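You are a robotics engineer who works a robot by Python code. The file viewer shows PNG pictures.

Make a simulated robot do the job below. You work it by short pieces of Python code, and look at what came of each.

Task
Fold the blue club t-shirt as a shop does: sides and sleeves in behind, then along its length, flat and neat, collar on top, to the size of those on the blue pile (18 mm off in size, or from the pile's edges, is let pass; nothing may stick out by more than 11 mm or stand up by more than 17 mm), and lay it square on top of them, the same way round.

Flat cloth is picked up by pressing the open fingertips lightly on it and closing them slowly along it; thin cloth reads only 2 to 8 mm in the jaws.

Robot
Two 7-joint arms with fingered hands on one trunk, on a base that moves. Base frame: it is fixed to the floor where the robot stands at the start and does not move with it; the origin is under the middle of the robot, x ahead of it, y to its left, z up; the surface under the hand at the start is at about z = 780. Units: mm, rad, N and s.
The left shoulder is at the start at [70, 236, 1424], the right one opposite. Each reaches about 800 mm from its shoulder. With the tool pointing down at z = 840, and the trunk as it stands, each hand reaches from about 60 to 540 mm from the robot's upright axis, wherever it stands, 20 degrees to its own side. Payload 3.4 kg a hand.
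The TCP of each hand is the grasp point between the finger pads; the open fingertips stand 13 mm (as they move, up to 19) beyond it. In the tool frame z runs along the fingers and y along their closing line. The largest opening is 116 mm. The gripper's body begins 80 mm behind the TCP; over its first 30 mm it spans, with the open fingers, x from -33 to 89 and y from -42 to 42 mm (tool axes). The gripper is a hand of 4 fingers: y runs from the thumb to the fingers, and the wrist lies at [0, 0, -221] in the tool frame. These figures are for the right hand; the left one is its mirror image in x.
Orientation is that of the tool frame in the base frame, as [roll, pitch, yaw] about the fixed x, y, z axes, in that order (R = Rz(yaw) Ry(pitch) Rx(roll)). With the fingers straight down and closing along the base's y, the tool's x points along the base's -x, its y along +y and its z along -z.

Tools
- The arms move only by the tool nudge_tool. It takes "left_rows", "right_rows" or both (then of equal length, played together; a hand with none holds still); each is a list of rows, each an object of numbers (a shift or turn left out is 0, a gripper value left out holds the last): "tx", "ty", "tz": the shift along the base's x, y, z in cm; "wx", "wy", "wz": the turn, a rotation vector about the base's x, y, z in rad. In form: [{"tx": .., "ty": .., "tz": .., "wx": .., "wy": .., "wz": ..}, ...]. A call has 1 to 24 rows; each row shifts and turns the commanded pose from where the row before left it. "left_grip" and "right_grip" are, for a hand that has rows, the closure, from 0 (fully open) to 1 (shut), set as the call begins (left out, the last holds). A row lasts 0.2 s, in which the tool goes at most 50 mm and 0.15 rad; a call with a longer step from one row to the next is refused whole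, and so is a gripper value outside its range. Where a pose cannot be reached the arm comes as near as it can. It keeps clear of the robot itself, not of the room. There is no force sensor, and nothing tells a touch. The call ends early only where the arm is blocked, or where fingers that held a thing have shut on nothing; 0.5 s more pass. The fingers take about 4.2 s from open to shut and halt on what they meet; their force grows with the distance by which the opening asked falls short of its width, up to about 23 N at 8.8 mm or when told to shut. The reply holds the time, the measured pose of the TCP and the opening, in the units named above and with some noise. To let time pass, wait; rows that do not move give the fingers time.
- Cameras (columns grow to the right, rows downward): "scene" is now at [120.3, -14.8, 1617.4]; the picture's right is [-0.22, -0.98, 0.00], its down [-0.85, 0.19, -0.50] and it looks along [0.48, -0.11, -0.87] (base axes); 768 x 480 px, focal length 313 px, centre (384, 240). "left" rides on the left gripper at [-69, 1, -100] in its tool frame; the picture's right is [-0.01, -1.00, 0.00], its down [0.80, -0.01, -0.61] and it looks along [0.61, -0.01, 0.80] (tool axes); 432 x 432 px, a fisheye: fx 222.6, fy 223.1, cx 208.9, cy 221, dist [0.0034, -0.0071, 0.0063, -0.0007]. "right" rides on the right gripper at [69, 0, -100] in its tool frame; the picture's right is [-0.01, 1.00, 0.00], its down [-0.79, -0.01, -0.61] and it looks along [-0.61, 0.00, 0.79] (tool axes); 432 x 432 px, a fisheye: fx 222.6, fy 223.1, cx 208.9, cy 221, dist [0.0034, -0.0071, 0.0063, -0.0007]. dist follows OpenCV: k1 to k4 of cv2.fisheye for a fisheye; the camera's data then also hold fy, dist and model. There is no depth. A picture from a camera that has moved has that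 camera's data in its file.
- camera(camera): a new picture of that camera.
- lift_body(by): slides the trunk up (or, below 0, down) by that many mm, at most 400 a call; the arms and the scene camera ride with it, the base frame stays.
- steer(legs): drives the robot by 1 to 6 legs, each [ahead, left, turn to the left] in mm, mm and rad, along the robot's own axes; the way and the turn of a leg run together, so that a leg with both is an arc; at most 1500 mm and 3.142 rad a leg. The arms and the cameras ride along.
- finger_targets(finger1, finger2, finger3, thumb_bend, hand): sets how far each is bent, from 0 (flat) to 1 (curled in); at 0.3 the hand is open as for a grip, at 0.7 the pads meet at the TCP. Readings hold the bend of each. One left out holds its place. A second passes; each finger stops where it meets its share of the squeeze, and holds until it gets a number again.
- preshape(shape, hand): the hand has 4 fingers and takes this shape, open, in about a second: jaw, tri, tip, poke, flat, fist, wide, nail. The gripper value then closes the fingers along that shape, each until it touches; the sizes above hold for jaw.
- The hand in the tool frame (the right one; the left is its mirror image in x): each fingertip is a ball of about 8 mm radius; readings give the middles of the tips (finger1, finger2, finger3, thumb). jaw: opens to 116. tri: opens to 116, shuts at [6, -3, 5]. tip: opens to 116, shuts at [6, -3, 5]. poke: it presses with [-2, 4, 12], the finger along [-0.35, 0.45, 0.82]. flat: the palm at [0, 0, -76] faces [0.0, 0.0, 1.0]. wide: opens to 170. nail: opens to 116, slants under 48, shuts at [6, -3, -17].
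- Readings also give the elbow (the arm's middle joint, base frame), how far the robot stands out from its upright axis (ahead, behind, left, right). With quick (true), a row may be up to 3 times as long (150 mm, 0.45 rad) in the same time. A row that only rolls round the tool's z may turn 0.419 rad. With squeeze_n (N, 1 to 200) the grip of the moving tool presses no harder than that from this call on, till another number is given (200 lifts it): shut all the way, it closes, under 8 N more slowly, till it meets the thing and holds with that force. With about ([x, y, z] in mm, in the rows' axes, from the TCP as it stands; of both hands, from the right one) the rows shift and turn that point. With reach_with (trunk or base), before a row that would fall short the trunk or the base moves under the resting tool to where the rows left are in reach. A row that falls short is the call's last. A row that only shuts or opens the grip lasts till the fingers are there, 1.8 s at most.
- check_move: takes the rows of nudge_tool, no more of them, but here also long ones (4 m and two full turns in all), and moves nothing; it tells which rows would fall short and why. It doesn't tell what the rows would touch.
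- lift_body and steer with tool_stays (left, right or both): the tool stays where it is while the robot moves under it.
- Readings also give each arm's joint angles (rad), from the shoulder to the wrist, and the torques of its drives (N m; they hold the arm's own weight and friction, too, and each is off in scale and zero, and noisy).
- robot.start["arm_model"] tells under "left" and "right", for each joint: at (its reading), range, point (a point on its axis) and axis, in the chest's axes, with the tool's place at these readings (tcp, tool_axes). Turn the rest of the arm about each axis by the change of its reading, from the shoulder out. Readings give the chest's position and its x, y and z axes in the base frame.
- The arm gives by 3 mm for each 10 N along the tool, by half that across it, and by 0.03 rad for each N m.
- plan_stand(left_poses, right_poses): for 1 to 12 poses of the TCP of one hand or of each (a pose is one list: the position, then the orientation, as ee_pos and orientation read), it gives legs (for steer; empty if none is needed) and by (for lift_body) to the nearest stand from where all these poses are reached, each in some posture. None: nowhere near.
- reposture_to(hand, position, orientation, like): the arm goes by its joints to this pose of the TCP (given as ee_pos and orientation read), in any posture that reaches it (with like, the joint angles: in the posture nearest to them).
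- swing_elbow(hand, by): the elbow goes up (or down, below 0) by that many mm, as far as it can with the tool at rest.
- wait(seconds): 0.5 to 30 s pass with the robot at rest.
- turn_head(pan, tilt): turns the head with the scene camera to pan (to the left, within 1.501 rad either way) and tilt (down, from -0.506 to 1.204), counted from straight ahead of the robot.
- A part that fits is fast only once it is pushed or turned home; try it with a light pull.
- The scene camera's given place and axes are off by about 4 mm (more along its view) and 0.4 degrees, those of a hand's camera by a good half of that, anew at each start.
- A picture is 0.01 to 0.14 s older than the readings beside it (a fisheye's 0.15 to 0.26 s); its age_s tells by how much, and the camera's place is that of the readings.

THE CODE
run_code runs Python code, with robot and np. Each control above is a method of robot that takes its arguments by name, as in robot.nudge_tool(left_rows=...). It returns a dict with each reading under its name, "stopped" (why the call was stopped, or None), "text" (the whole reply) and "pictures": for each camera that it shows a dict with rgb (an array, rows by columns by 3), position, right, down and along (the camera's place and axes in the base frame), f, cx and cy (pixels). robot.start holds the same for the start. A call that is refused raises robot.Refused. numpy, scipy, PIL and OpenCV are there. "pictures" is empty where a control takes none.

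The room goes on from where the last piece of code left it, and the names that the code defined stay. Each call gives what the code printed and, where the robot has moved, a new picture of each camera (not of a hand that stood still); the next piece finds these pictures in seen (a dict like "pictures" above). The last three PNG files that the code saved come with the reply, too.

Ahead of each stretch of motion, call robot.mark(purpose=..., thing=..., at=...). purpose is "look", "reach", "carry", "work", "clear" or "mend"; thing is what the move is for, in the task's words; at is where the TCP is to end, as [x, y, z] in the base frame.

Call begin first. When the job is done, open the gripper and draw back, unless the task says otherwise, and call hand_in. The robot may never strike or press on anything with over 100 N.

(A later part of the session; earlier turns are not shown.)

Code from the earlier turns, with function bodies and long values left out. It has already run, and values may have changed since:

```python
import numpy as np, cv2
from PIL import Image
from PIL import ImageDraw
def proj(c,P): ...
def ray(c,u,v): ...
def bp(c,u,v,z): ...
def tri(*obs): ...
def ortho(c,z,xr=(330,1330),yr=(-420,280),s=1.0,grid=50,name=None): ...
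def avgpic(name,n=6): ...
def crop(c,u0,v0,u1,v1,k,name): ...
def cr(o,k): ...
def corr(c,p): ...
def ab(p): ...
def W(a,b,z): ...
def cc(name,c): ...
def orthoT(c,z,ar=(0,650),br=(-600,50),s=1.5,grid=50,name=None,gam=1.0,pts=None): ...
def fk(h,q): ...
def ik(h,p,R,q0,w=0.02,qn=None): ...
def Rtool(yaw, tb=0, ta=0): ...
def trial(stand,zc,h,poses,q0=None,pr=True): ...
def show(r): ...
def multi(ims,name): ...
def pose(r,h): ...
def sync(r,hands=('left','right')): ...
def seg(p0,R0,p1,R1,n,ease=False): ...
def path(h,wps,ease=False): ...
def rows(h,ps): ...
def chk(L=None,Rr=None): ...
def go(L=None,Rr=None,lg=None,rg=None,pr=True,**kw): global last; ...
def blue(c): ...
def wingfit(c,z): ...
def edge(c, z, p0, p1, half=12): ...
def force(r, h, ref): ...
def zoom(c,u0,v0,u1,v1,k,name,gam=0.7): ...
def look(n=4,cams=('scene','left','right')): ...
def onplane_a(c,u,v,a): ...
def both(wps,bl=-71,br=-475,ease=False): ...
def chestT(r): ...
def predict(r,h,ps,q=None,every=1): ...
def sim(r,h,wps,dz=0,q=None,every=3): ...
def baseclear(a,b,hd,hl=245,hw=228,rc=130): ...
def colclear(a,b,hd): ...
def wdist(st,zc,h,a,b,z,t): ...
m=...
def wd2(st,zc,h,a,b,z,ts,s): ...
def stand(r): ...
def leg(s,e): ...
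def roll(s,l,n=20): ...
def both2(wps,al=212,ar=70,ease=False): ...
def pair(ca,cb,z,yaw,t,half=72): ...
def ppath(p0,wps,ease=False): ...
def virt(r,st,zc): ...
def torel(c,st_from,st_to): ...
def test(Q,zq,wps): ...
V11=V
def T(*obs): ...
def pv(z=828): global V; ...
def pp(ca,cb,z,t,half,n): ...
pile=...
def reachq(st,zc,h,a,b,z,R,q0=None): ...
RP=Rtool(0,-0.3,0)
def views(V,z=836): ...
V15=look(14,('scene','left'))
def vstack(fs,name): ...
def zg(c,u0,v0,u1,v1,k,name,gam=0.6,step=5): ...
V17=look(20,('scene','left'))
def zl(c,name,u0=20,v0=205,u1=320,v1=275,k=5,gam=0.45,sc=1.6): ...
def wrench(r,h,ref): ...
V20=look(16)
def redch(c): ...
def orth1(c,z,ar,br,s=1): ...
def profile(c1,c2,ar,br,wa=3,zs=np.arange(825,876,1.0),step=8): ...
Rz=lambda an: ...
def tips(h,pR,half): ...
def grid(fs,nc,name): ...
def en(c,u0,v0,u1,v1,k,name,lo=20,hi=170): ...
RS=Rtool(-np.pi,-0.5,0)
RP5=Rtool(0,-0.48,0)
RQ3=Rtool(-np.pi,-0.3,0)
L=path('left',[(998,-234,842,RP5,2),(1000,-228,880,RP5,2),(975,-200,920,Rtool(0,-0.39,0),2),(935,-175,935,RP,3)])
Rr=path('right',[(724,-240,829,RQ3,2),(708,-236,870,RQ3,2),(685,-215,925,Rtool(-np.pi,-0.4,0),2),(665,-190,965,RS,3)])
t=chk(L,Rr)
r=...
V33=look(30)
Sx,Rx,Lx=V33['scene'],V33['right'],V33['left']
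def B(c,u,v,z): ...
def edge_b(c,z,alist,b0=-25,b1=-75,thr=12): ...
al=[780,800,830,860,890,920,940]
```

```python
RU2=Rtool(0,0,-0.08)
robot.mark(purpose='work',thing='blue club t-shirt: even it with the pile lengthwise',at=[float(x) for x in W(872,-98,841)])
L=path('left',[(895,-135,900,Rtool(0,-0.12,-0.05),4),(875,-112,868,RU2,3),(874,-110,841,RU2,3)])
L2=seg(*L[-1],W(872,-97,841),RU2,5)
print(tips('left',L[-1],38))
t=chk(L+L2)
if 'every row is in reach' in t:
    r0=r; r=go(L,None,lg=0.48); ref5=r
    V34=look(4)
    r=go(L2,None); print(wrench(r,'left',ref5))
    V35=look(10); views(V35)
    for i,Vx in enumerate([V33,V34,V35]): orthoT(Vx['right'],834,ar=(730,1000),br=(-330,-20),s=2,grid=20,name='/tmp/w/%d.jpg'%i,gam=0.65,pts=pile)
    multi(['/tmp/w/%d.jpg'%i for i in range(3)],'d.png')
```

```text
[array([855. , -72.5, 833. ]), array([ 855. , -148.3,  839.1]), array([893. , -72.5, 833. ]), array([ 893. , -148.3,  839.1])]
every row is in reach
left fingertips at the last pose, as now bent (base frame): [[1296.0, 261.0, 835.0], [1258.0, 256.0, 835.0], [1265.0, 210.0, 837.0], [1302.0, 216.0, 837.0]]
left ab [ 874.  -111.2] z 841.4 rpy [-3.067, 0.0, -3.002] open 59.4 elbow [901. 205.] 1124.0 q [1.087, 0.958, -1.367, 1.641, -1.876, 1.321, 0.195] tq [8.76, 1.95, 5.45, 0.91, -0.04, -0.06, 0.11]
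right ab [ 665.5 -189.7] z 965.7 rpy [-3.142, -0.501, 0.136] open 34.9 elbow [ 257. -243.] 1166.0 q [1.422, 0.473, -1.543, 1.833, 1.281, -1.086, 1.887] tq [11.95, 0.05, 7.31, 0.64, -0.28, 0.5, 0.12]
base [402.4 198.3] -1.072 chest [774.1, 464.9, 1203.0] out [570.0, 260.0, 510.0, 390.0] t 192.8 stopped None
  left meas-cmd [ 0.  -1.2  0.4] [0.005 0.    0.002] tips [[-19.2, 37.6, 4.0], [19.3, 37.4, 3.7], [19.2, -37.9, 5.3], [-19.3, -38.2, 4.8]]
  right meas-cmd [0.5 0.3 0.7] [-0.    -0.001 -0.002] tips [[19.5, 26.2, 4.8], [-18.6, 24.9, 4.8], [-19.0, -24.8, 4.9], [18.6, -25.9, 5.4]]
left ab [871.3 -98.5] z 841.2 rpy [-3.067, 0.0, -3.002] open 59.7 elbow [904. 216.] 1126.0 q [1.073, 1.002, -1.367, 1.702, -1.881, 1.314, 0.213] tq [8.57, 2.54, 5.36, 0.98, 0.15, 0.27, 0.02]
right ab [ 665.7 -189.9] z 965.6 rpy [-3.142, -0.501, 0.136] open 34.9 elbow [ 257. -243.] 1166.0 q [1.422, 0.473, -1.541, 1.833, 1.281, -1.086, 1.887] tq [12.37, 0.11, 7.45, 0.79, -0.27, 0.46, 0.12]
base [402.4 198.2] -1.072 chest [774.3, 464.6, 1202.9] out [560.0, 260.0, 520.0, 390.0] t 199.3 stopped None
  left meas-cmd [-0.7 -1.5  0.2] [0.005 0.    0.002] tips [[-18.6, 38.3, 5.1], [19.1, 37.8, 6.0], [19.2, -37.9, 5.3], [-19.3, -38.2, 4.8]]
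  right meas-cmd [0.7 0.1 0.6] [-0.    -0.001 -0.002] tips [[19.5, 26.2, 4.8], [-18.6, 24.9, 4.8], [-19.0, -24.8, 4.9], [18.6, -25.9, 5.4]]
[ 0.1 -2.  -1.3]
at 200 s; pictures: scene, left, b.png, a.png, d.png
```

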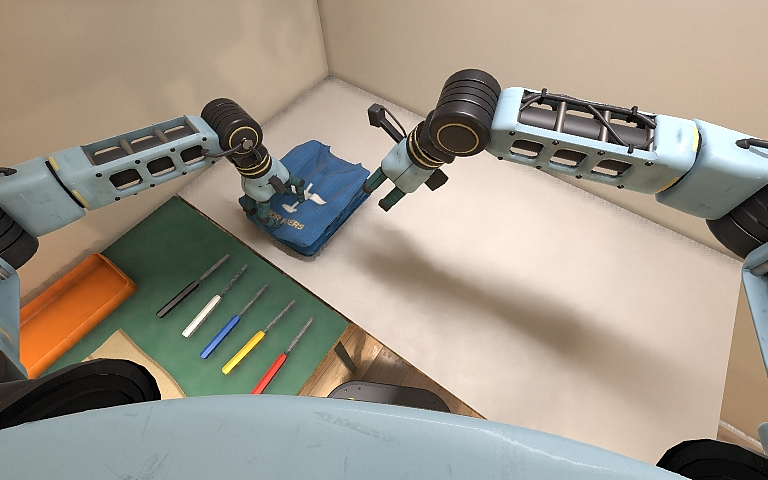

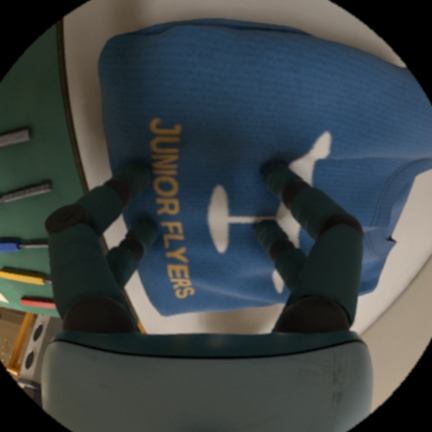

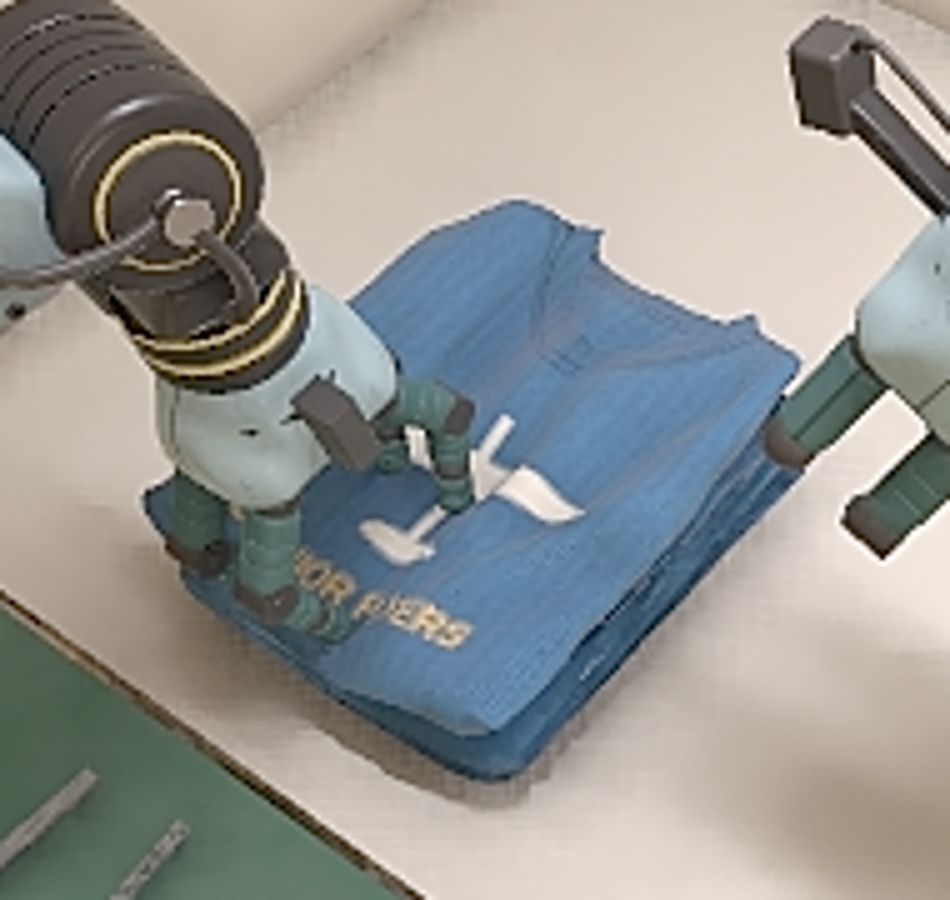

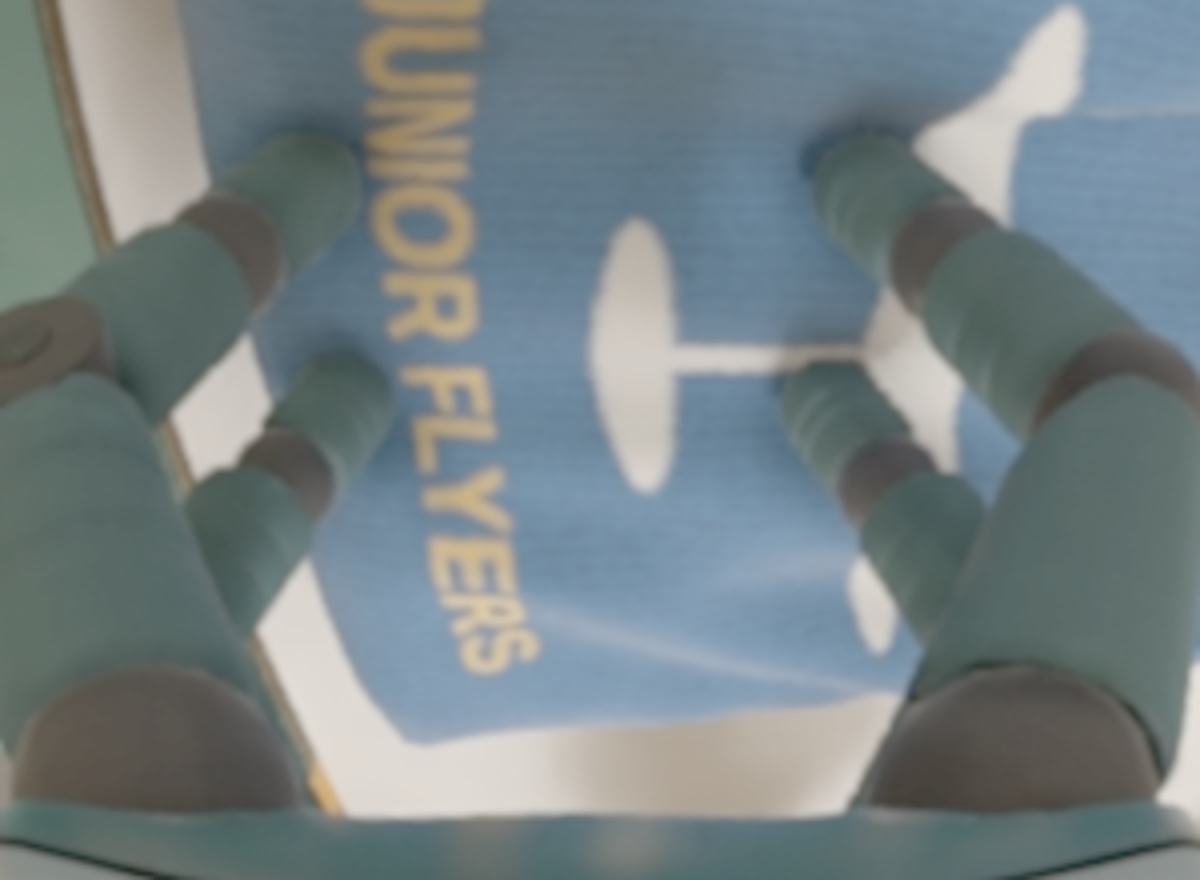

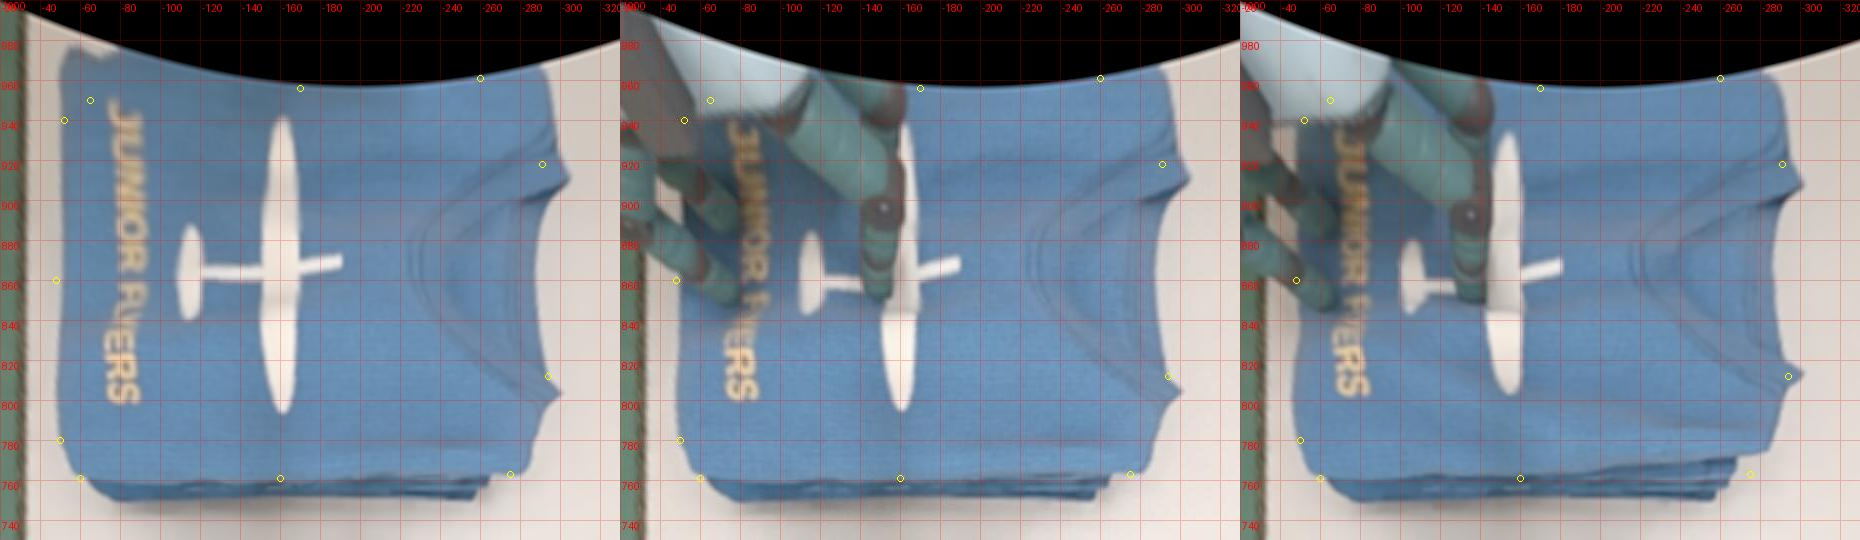

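```python
robot.mark(purpose='mend',thing='blue club t-shirt: even it with the pile lengthwise',at=[float(x) for x in W(872,-101,836)])
L=path('left',[(874,-111,841,RU2,4),(874,-111,836,RU2,2)])
r=go(L,None); print(wrench(r,'left',ref5))
V36=look(6); views(V36)
for i,Vx in enumerate([V34,V35,V36]): orthoT(Vx['right'],834,ar=(730,1000),br=(-330,-20),s=2,grid=20,name='/tmp/w/%d.jpg'%i,gam=0.65,pts=pile)
multi(['/tmp/w/%d.jpg'%i for i in range(3)],'d.png')
```

```text
left ab [ 873.5 -109.9] z 839.3 rpy [-3.079, 0.0, -3.0] open 60.4 elbow [900. 202.] 1123.0 q [1.084, 0.944, -1.367, 1.623, -1.876, 1.332, 0.19] tq [8.37, 0.53, 4.57, 0.5, -0.28, -1.2, 0.04]
right ab [ 664.8 -189.4] z 965.5 rpy [3.142, -0.503, 0.136] open 34.9 elbow [ 257. -243.] 1166.0 q [1.421, 0.473, -1.543, 1.829, 1.283, -1.084, 1.883] tq [12.41, -0.24, 7.63, 0.69, -0.28, 0.46, 0.12]
base [402.4 198.3] -1.072 chest [772.8, 466.3, 1203.0] out [570.0, 260.0, 510.0, 390.0] t 201.3 stopped None
  left meas-cmd [-0.5  1.1  3.3] [0.017 0.    0.004] tips [[-19.1, 39.3, 3.7], [18.9, 40.3, 4.1], [19.2, -37.9, 5.3], [-19.3, -38.2, 4.8]]
  right meas-cmd [-0.2  0.6  0.5] [ 0.    -0.003 -0.002] tips [[19.5, 26.2, 4.8], [-18.6, 24.9, 4.8], [-19.0, -24.8, 4.9], [18.6, -25.9, 5.4]]
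[-0.5  5.4  6. ]
at 201 s; pictures: scene, left, b.png, a.png, d.png
```

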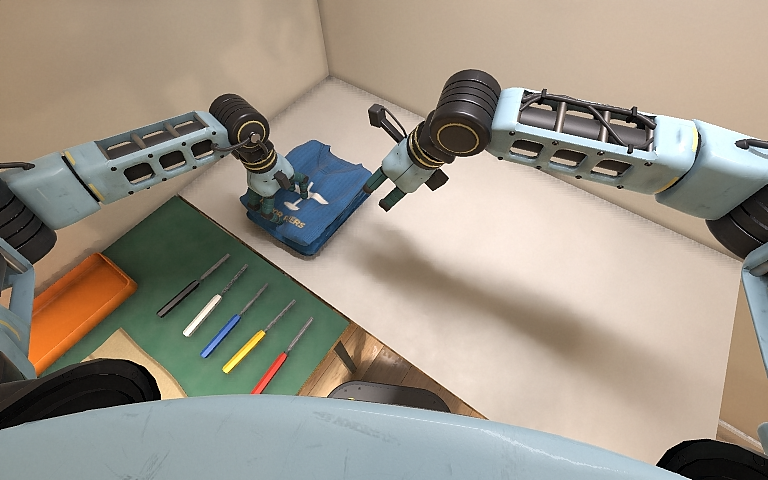

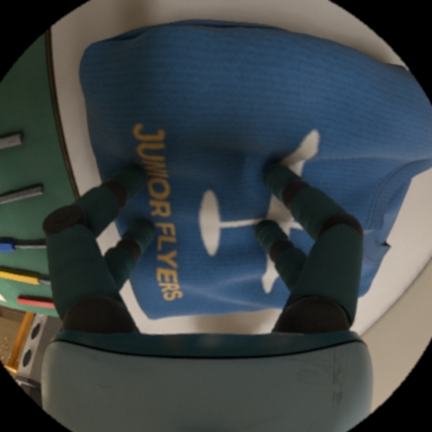

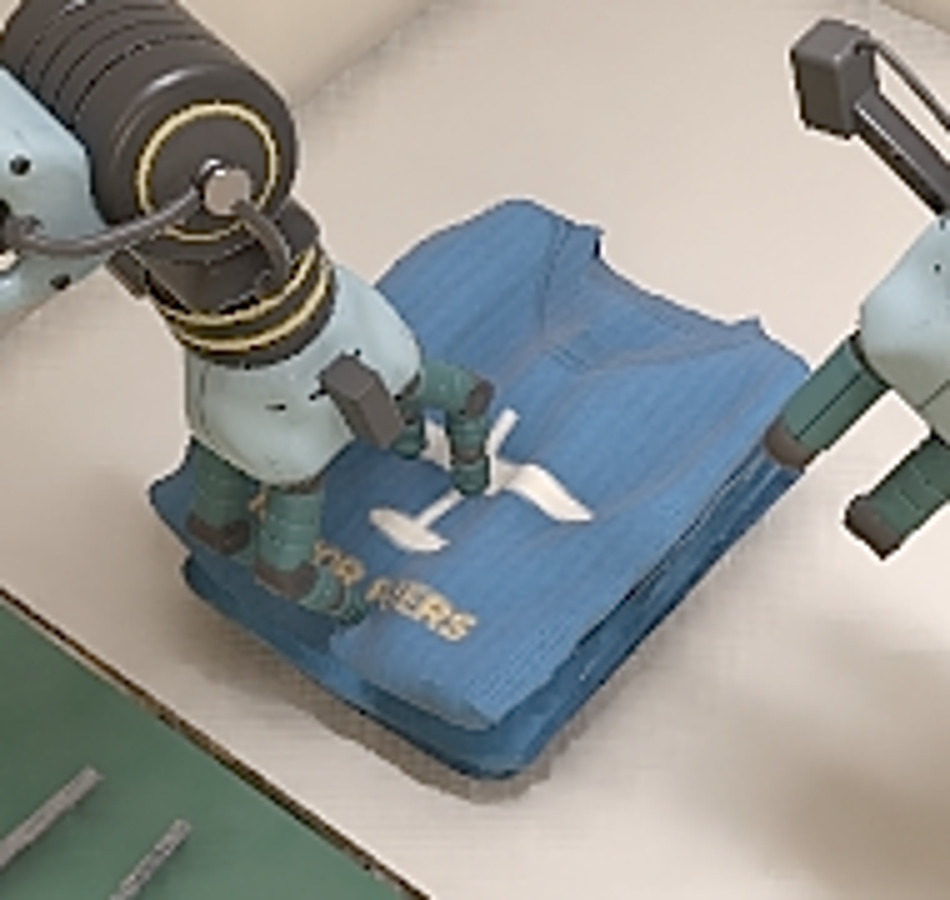

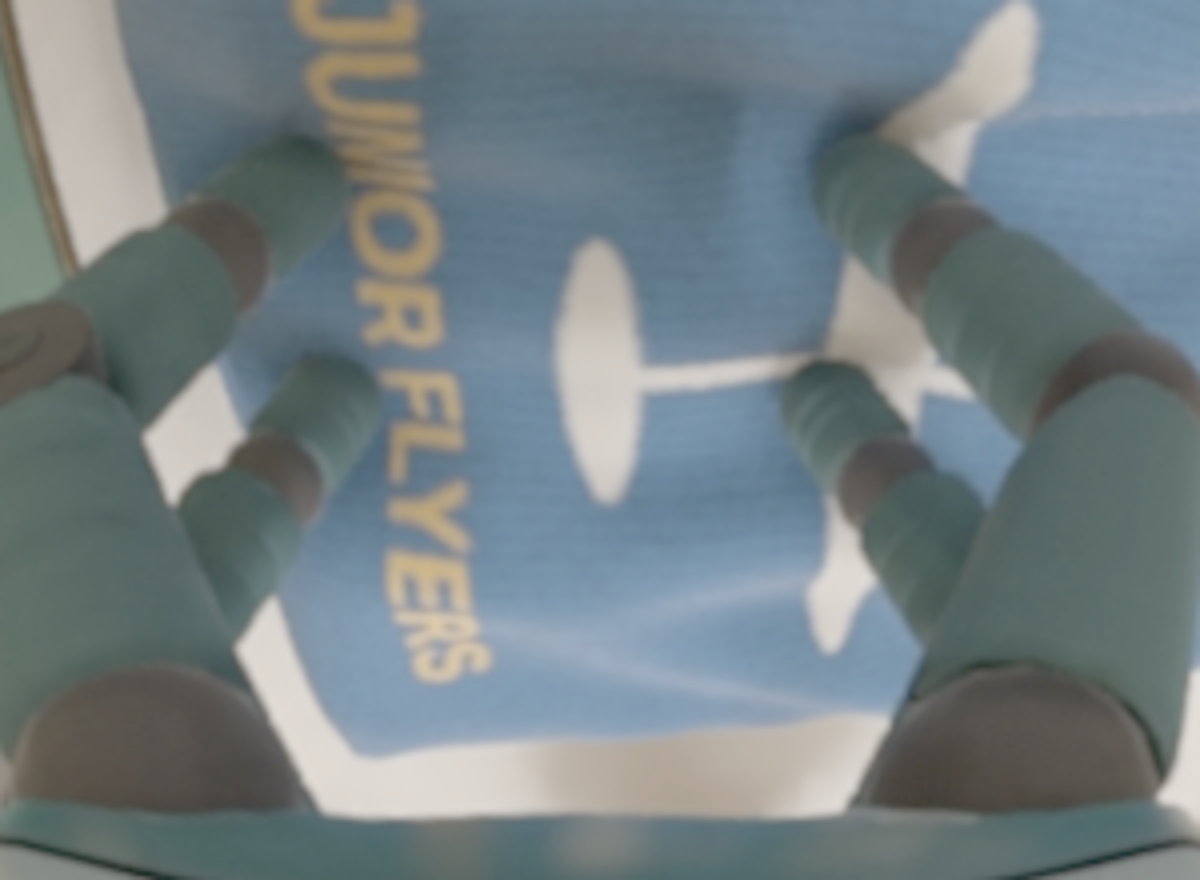

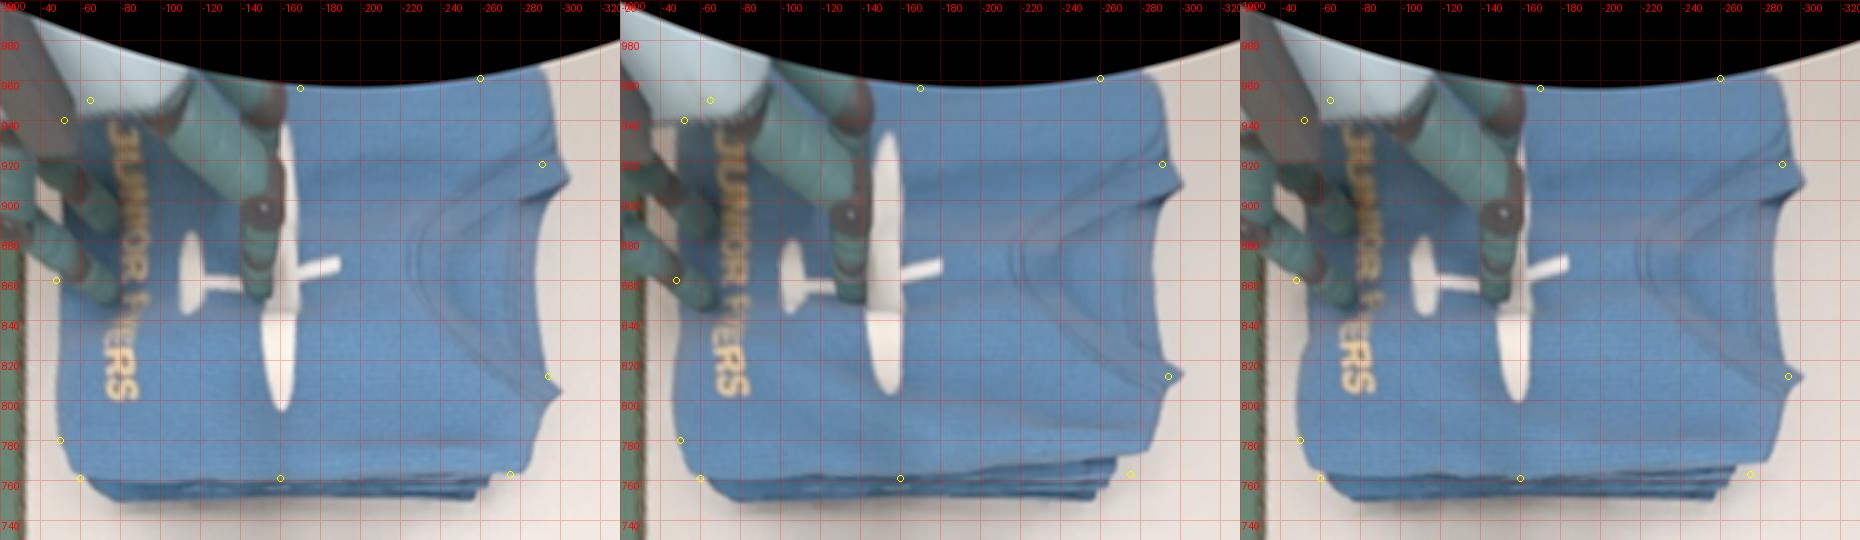

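```python
L=path('left',[(872,-98,836,RU2,5)])
r=go(L,None); print(wrench(r,'left',ref5))
V37=look(6); views(V37)
for i,Vx in enumerate([V34,V36,V37]): orthoT(Vx['right'],834,ar=(730,1000),br=(-330,-20),s=2,grid=20,name='/tmp/w/%d.jpg'%i,gam=0.65,pts=pile)
multi(['/tmp/w/%d.jpg'%i for i in range(3)],'d.png')
```

```text
left ab [ 872.4 -101. ] z 839.9 rpy [-3.067, 0.003, -3.007] open 56.7 elbow [902. 215.] 1125.0 q [1.072, 0.991, -1.365, 1.686, -1.885, 1.314, 0.204] tq [4.18, 2.66, 1.71, 1.62, 0.89, 0.42, 0.18]
right ab [ 665.  -190.2] z 965.3 rpy [3.142, -0.501, 0.136] open 34.9 elbow [ 257. -243.] 1166.0 q [1.422, 0.475, -1.543, 1.833, 1.281, -1.086, 1.887] tq [12.36, 0.52, 7.41, 1.01, -0.3, 0.46, 0.16]
base [402.5 198.2] -1.074 chest [773.8, 464.7, 1202.9] out [560.0, 260.0, 520.0, 390.0] t 203.1 stopped None
  left meas-cmd [ 0.4 -3.   3.9] [ 0.005 -0.003 -0.003] tips [[-19.2, 32.6, 4.9], [18.8, 33.0, 5.1], [19.4, -39.4, 5.2], [-19.3, -38.2, 4.8]]
  right meas-cmd [-0.  -0.2  0.3] [ 0.    -0.001 -0.002] tips [[19.5, 26.2, 4.8], [-18.6, 24.9, 4.8], [-19.0, -24.8, 4.9], [18.6, -25.9, 5.4]]
[ 2.8 -5.8  5.3]
at 204 s; pictures: scene, left, b.png, a.png, d.png
```

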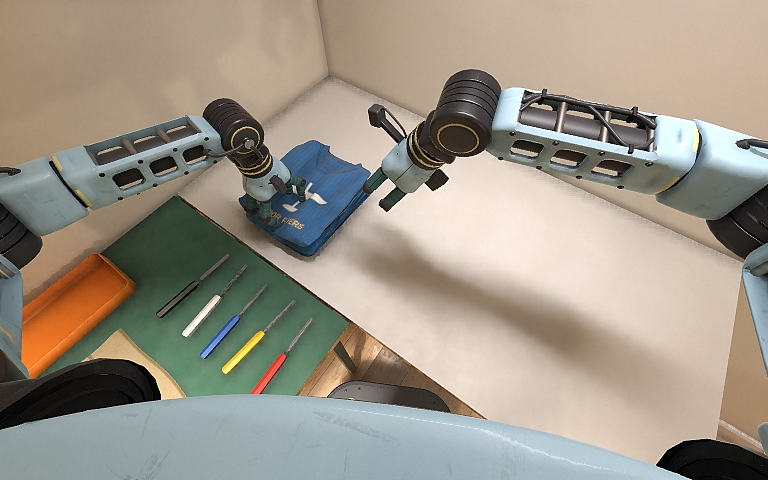

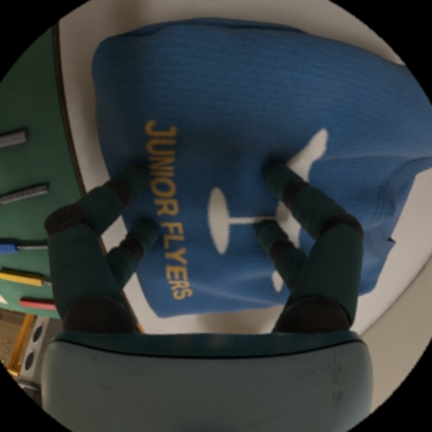

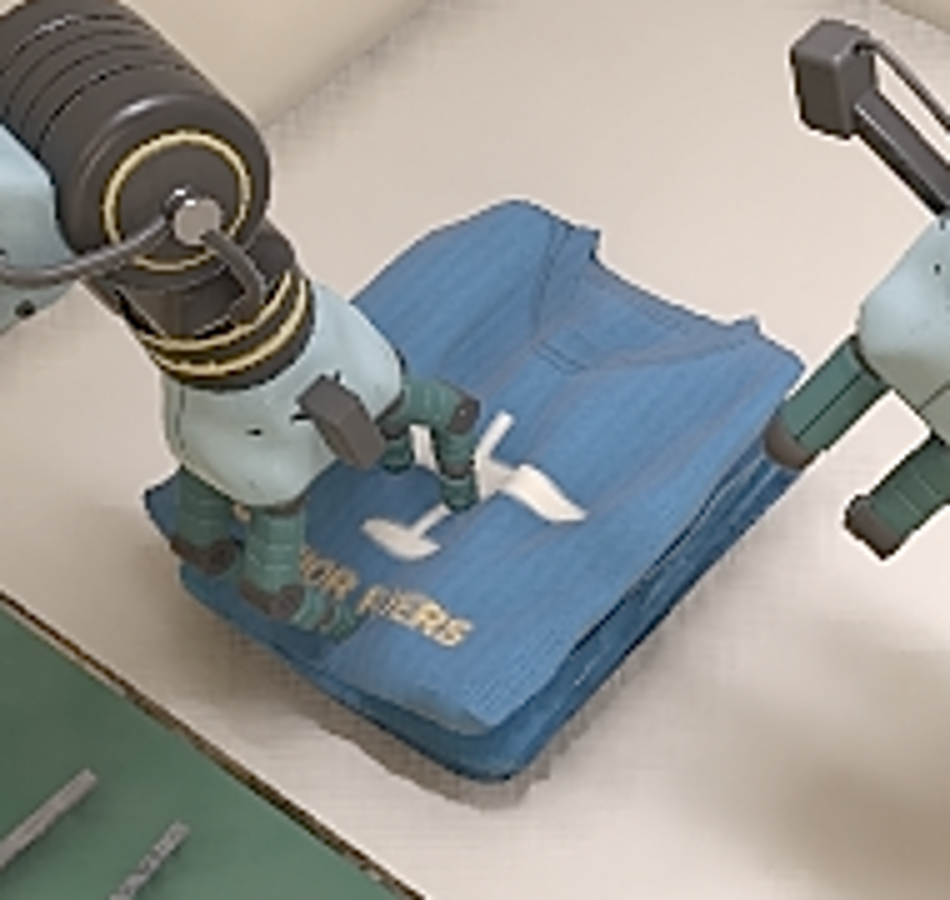

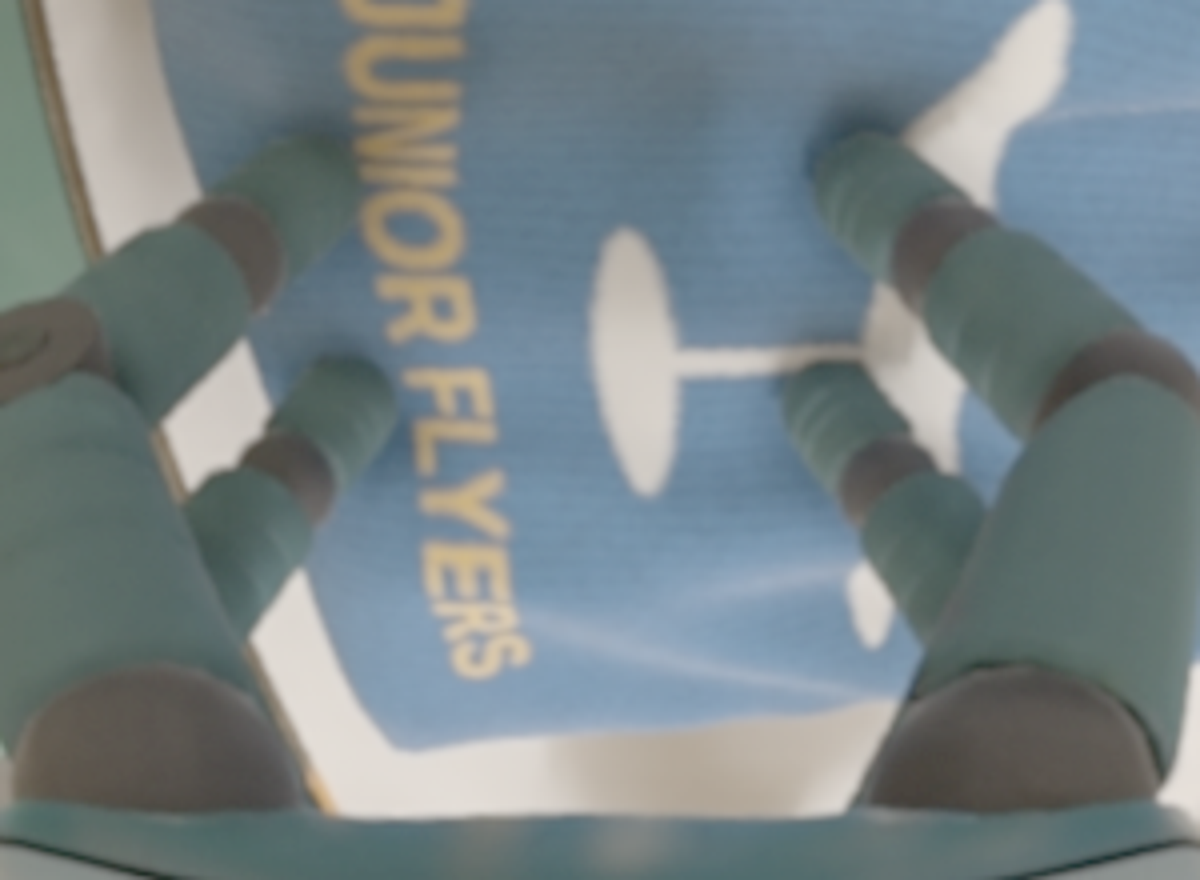

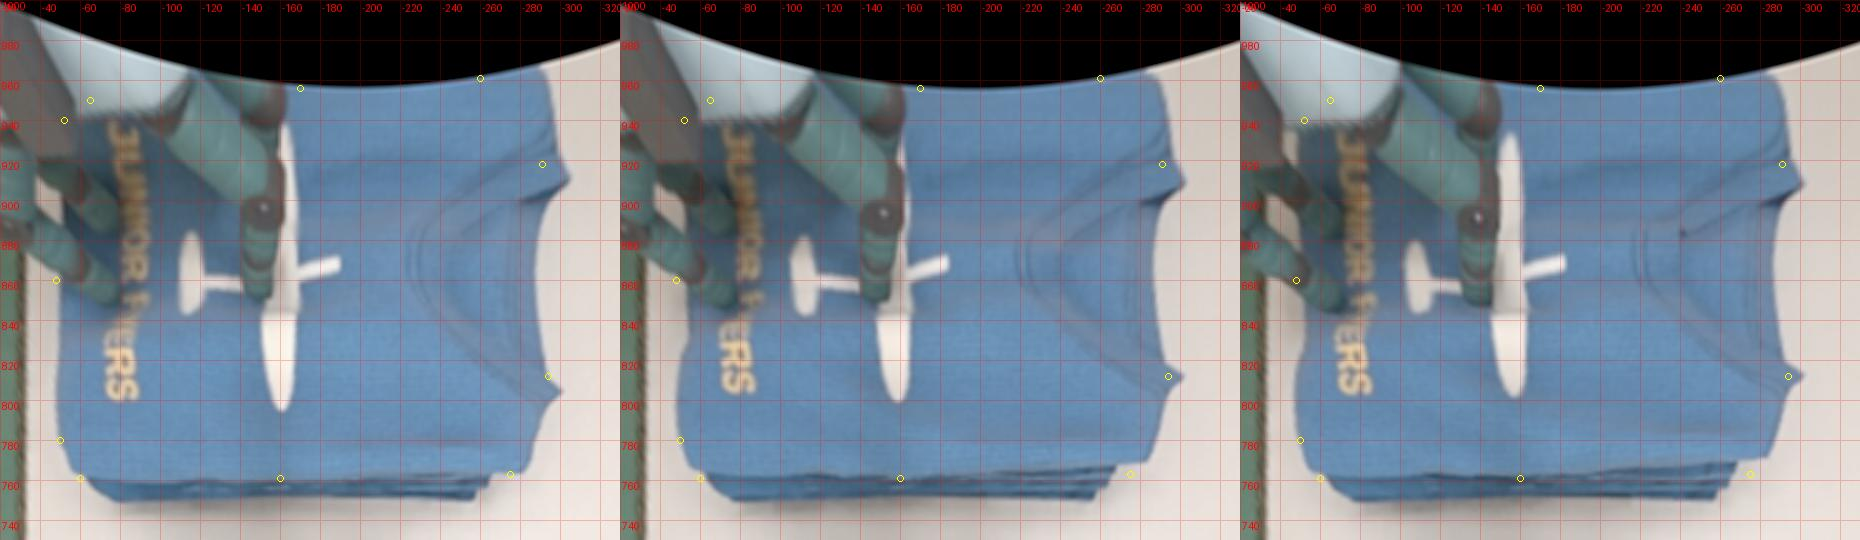

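```python
robot.mark(purpose='clear',thing='blue club t-shirt',at=[float(x) for x in W(925,-175,935)])
L=path('left',[(873,-106,837.5,RU2,2),(873,-107,850,RU2,2),(878,-115,885,RU2,2),(925,-175,935,Rtool(0,-0.2,0),4)])
t=chk(L)
if 'every row is in reach' in t:
    r=go(L,None,lg=0.48)
    V38=look(20); views(V38)
    for i,k in enumerate(['scene','right','left']): orthoT(V38[k],836,ar=(730,1000),br=(-330,-20),s=2,grid=20,name='/tmp/w/%d.jpg'%i,gam=0.45 if k=='left' else 0.65,pts=pile)
    multi(['/tmp/w/%d.jpg'%i for i in range(3)],'d.png')
    print('wing  s-r',profile(V38['scene'],V38['right'],(790,940),(-182,-135),step=6))
    print('wing  s-l',profile(V38['scene'],V38['left'],(790,945),(-182,-135),step=6))
    print('text  s-r',profile(V38['scene'],V38['right'],(795,945),(-100,-64),step=6))
```

```text
every row is in reach
left fingertips at the last pose, as now bent (base frame): [[1357.0, 207.0, 934.0], [1321.0, 201.0, 926.0], [1331.0, 126.0, 926.0], [1368.0, 131.0, 933.0]]
left ab [ 924.6 -176. ] z 934.8 rpy [-3.142, 0.201, -3.004] open 59.8 elbow [886. 131.] 1159.0 q [1.353, 0.721, -1.389, 1.344, -1.941, 1.59, 0.115] tq [12.41, 1.27, 6.1, 1.11, -0.26, -0.11, 0.08]
right ab [ 665.3 -189.7] z 965.4 rpy [3.142, -0.501, 0.136] open 34.9 elbow [ 257. -243.] 1166.0 q [1.422, 0.475, -1.541, 1.836, 1.281, -1.086, 1.888] tq [11.96, 0.19, 7.44, 0.5, -0.23, 0.47, 0.07]
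base [402.4 198.3] -1.072 chest [774.5, 464.7, 1202.5] out [650.0, 260.0, 460.0, 390.0] t 206.6 stopped None
  left meas-cmd [-0.4 -1.  -0.2] [ 0.    -0.001 -0.   ] tips [[-18.1, 37.7, 4.9], [19.1, 38.6, 3.9], [19.0, -38.3, 5.1], [-19.3, -38.2, 4.8]]
  right meas-cmd [0.3 0.3 0.4] [ 0.    -0.001 -0.002] tips [[19.5, 26.2, 4.8], [-18.6, 24.9, 4.8], [-19.0, -24.8, 4.9], [18.6, -25.9, 5.4]]
wing  s-r [(793, 841, 0.89), (799, 839, 0.98), (805, 838, 0.99), (811, 839, 0.99), (817, 842, 0.99), (823, 845, 0.99), (829, 847, 1.0), (835, 845, 0.98), (841, 842, 0.95), (847, 838, 0.97), (853, 837, 0.97), (859, 838, 0.99), (865, 837, 0.99), (871, 841, 0.98), (877, 840, 0.99), (883, 837, 0.98), (889, 835, 0.98), (895, 833, 1.0), (901, 833, 1.0), (907, 835, 0.99), (913, 841, 0.99), (919, 844, 0.99), (925, 846, 0.99), (931, 845, 0.9)]
wing  s-l [(793, 843, 0.87), (799, 842, 0.97), (805, 841, 0.98), (811, 842, 0.99), (817, 845, 0.98), (823, 849, 0.99), (829, 849, 0.99), (835, 847, 0.96), (841, 843, 0.95), (847, 840, 0.97), (853, 837, 0.79), (859, 846, 0.71), (865, 846, 0.8), (871, 844, 0.98), (877, 842, 0.98), (883, 840, 0.98), (889, 838, 0.99), (895, 837, 0.99), (901, 837, 0.99), (907, 842, 0.99), (913, 847, 0.99), (919, 849, 0.99), (925, 849, 0.96), (931, 864, 0.15), (937, 860, 0.77)]
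text  s-r [(798, 844, 0.95), (804, 844, 0.94), (810, 845, 0.97), (816, 846, 0.95), (822, 847, 0.98), (828, 845, 0.97), (834, 842, 0.94), (840, 838, 0.91), (846, 834, 0.86), (852, 831, 0.98), (858, 830, 0.99), (864, 828, 0.98), (870, 828, 0.99), (876, 829, 0.99), (882, 829, 0.99), (888, 831, 0.99), (894, 834, 0.99), (900, 837, 0.99), (906, 839, 0.99), (912, 841, 0.99), (918, 844, 0.98), (924, 847, 0.98), (930, 849, 0.95), (936, 874, 0.64)]
at 207 s; pictures: scene, left, b.png, a.png, d.png
```

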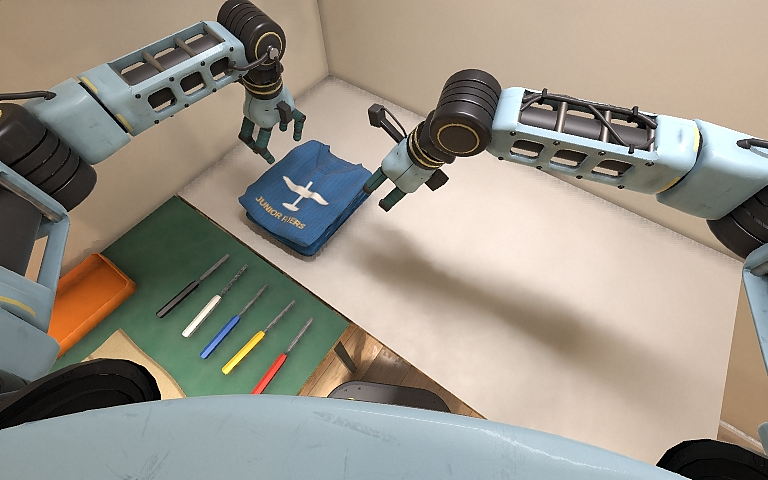

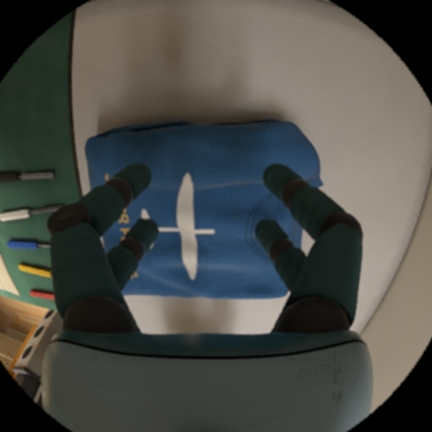

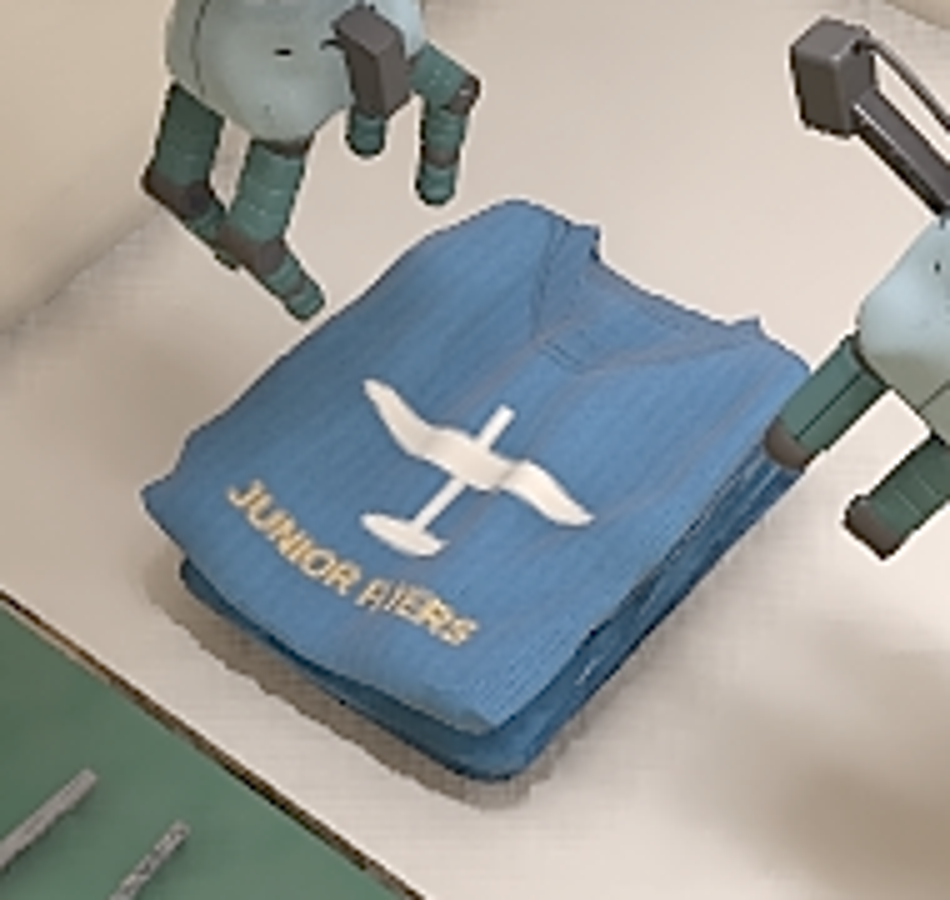

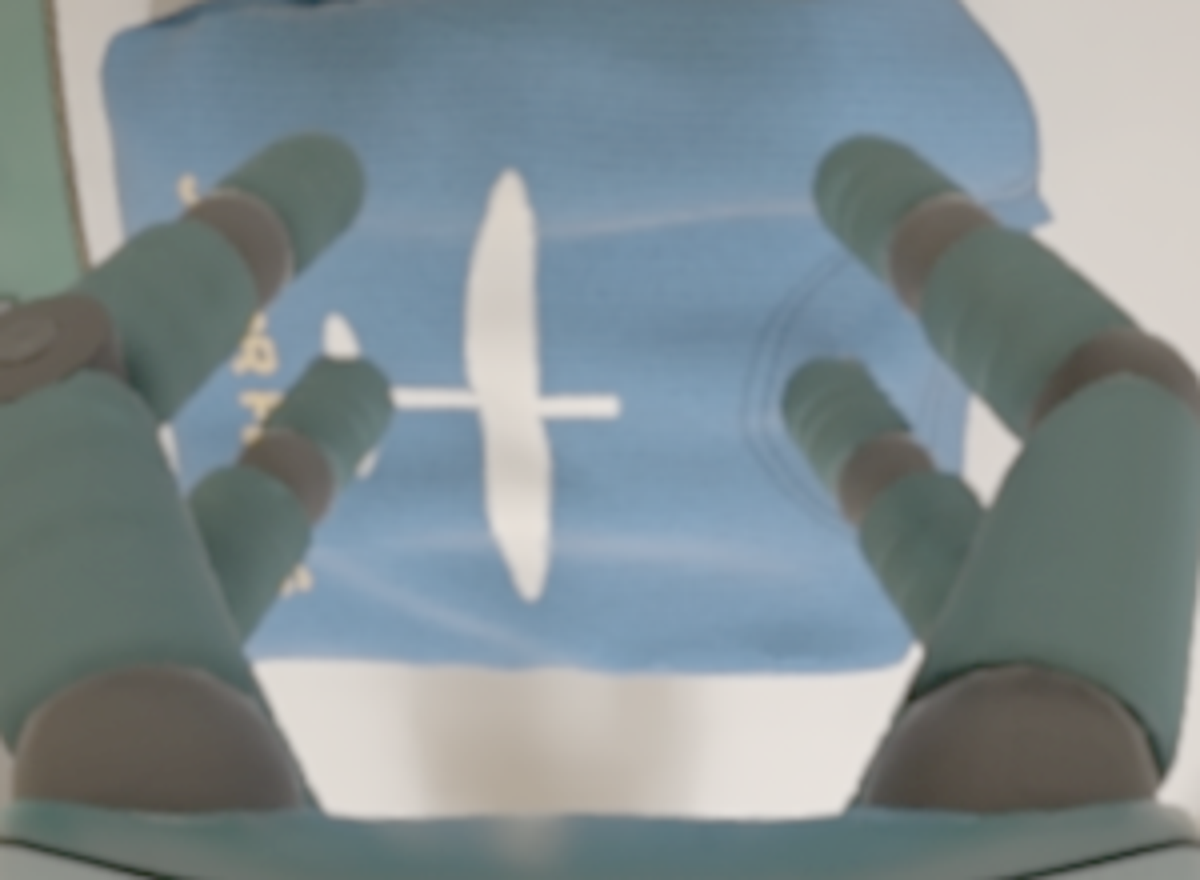

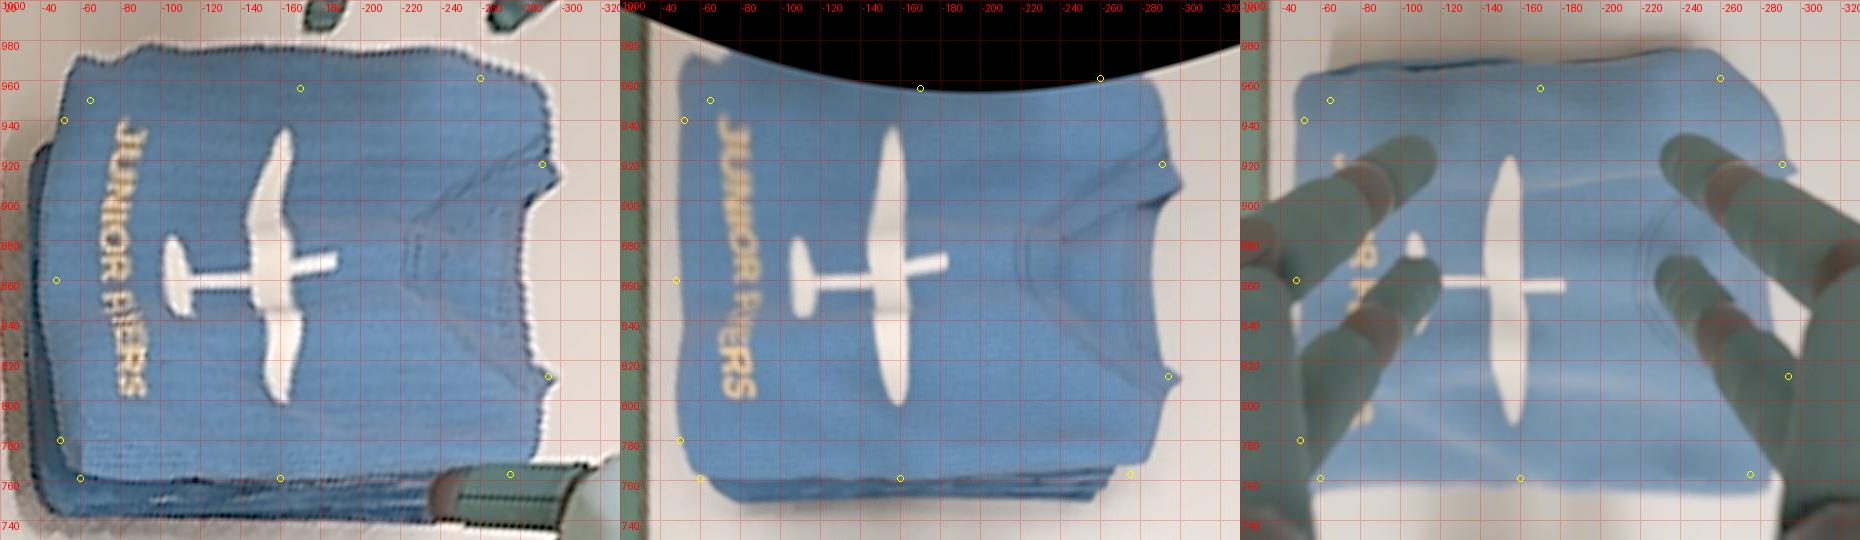

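```python
V38=look(40)
def lum(c,hp):
    c2=dict(c); x=np.log(c['rgb'].astype(np.float32).mean(2)+3); c2['rgb']=x; return c2
def sweep(c1,c2,ar,br,zs,s1=0.8,s2=4,w=7):
    c1,c2=lum(c1,0),lum(c2,0); S=[]
    G=lambda x,s: cv2.GaussianBlur(x,(0,0),s)
    for z in zs:
        x=orth1(c1,z,ar,br); y=orth1(c2,z,ar,br)
        x=G(x,s1)-G(x,s2); y=G(y,s1)-G(y,s2)
        S.append(G(x*y,w)/np.sqrt(G(x*x,w)*G(y*y,w)+1e-12))
    S=np.array(S); return zs[S.argmax(0)],S.max(0)
import matplotlib; matplotlib.use('Agg')
import matplotlib.pyplot as plt
zs=np.arange(822,872,1.0); ar=(750,980); br=(-310,-40)
fig,ax=plt.subplots(1,3,figsize=(18,6))
for i,(k1,k2) in enumerate([('scene','left'),('scene','right'),('left','right')]):
    Z,C=sweep(V38[k1],V38[k2],ar,br,zs,s1=1.3)
    m=ax[i].imshow(np.where(C>0.6,Z,np.nan)[::-1,::-1],extent=(br[1],br[0],ar[0],ar[1]),vmin=825,vmax=865,cmap='turbo'); ax[i].set_title(k1+k2)
plt.colorbar(m); plt.tight_layout(); plt.savefig('c.png',dpi=85)
zl(V38['left'],'a.png',u0=70,v0=105,u1=340,v1=310,k=5,sc=1.5)
zoom(V38['right'],90,0,305,140,7,'b.png',0.8)
```

```text
Traceback (most recent call last):
  File "code110", line 12, in <module>
    import matplotlib; matplotlib.use('Agg')
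    ^^^^^^^^^^^^^^^^^
ModuleNotFoundError: No module named 'matplotlib'
at 207 s; pictures: none, as the robot has not moved
```

```python
def hmap(Z,C,ar,br,name,th=0.6,k=2.4):
    im=cv2.applyColorMap(np.clip((Z-825)/40*255,0,255).astype(np.uint8),cv2.COLORMAP_TURBO)[...,::-1].copy(); im[C<th]=60
    I=Image.fromarray(im[::-1,::-1]).resize((int(Z.shape[1]*k),int(Z.shape[0]*k)),Image.NEAREST); D=ImageDraw.Draw(I)
    for i in range(10,Z.shape[0],15):
        for j in range(8,Z.shape[1],15):
            if C[i,j]>=th: D.text(((Z.shape[1]-j)*k-6,(Z.shape[0]-i)*k-5),'%d'%(Z[i,j]-800),fill=(0,0,0))
    I.save(name)
zs=np.arange(822,872,1.0); ar=(750,980); br=(-310,-40)
for i,(k1,k2) in enumerate([('scene','left'),('scene','right'),('left','right')]):
    Z,C=sweep(V38[k1],V38[k2],ar,br,zs,s1=1.3); hmap(Z,C,ar,br,'/tmp/w/%d.jpg'%i)
multi(['/tmp/w/%d.jpg'%i for i in range(3)],'c.png')
zl(V38['left'],'a.png',u0=70,v0=105,u1=340,v1=310,k=5,sc=1.5)
zoom(V38['right'],90,0,305,140,7,'b.png',0.8)
```

```text
at 207 s; pictures: c.png, a.png, b.png
```

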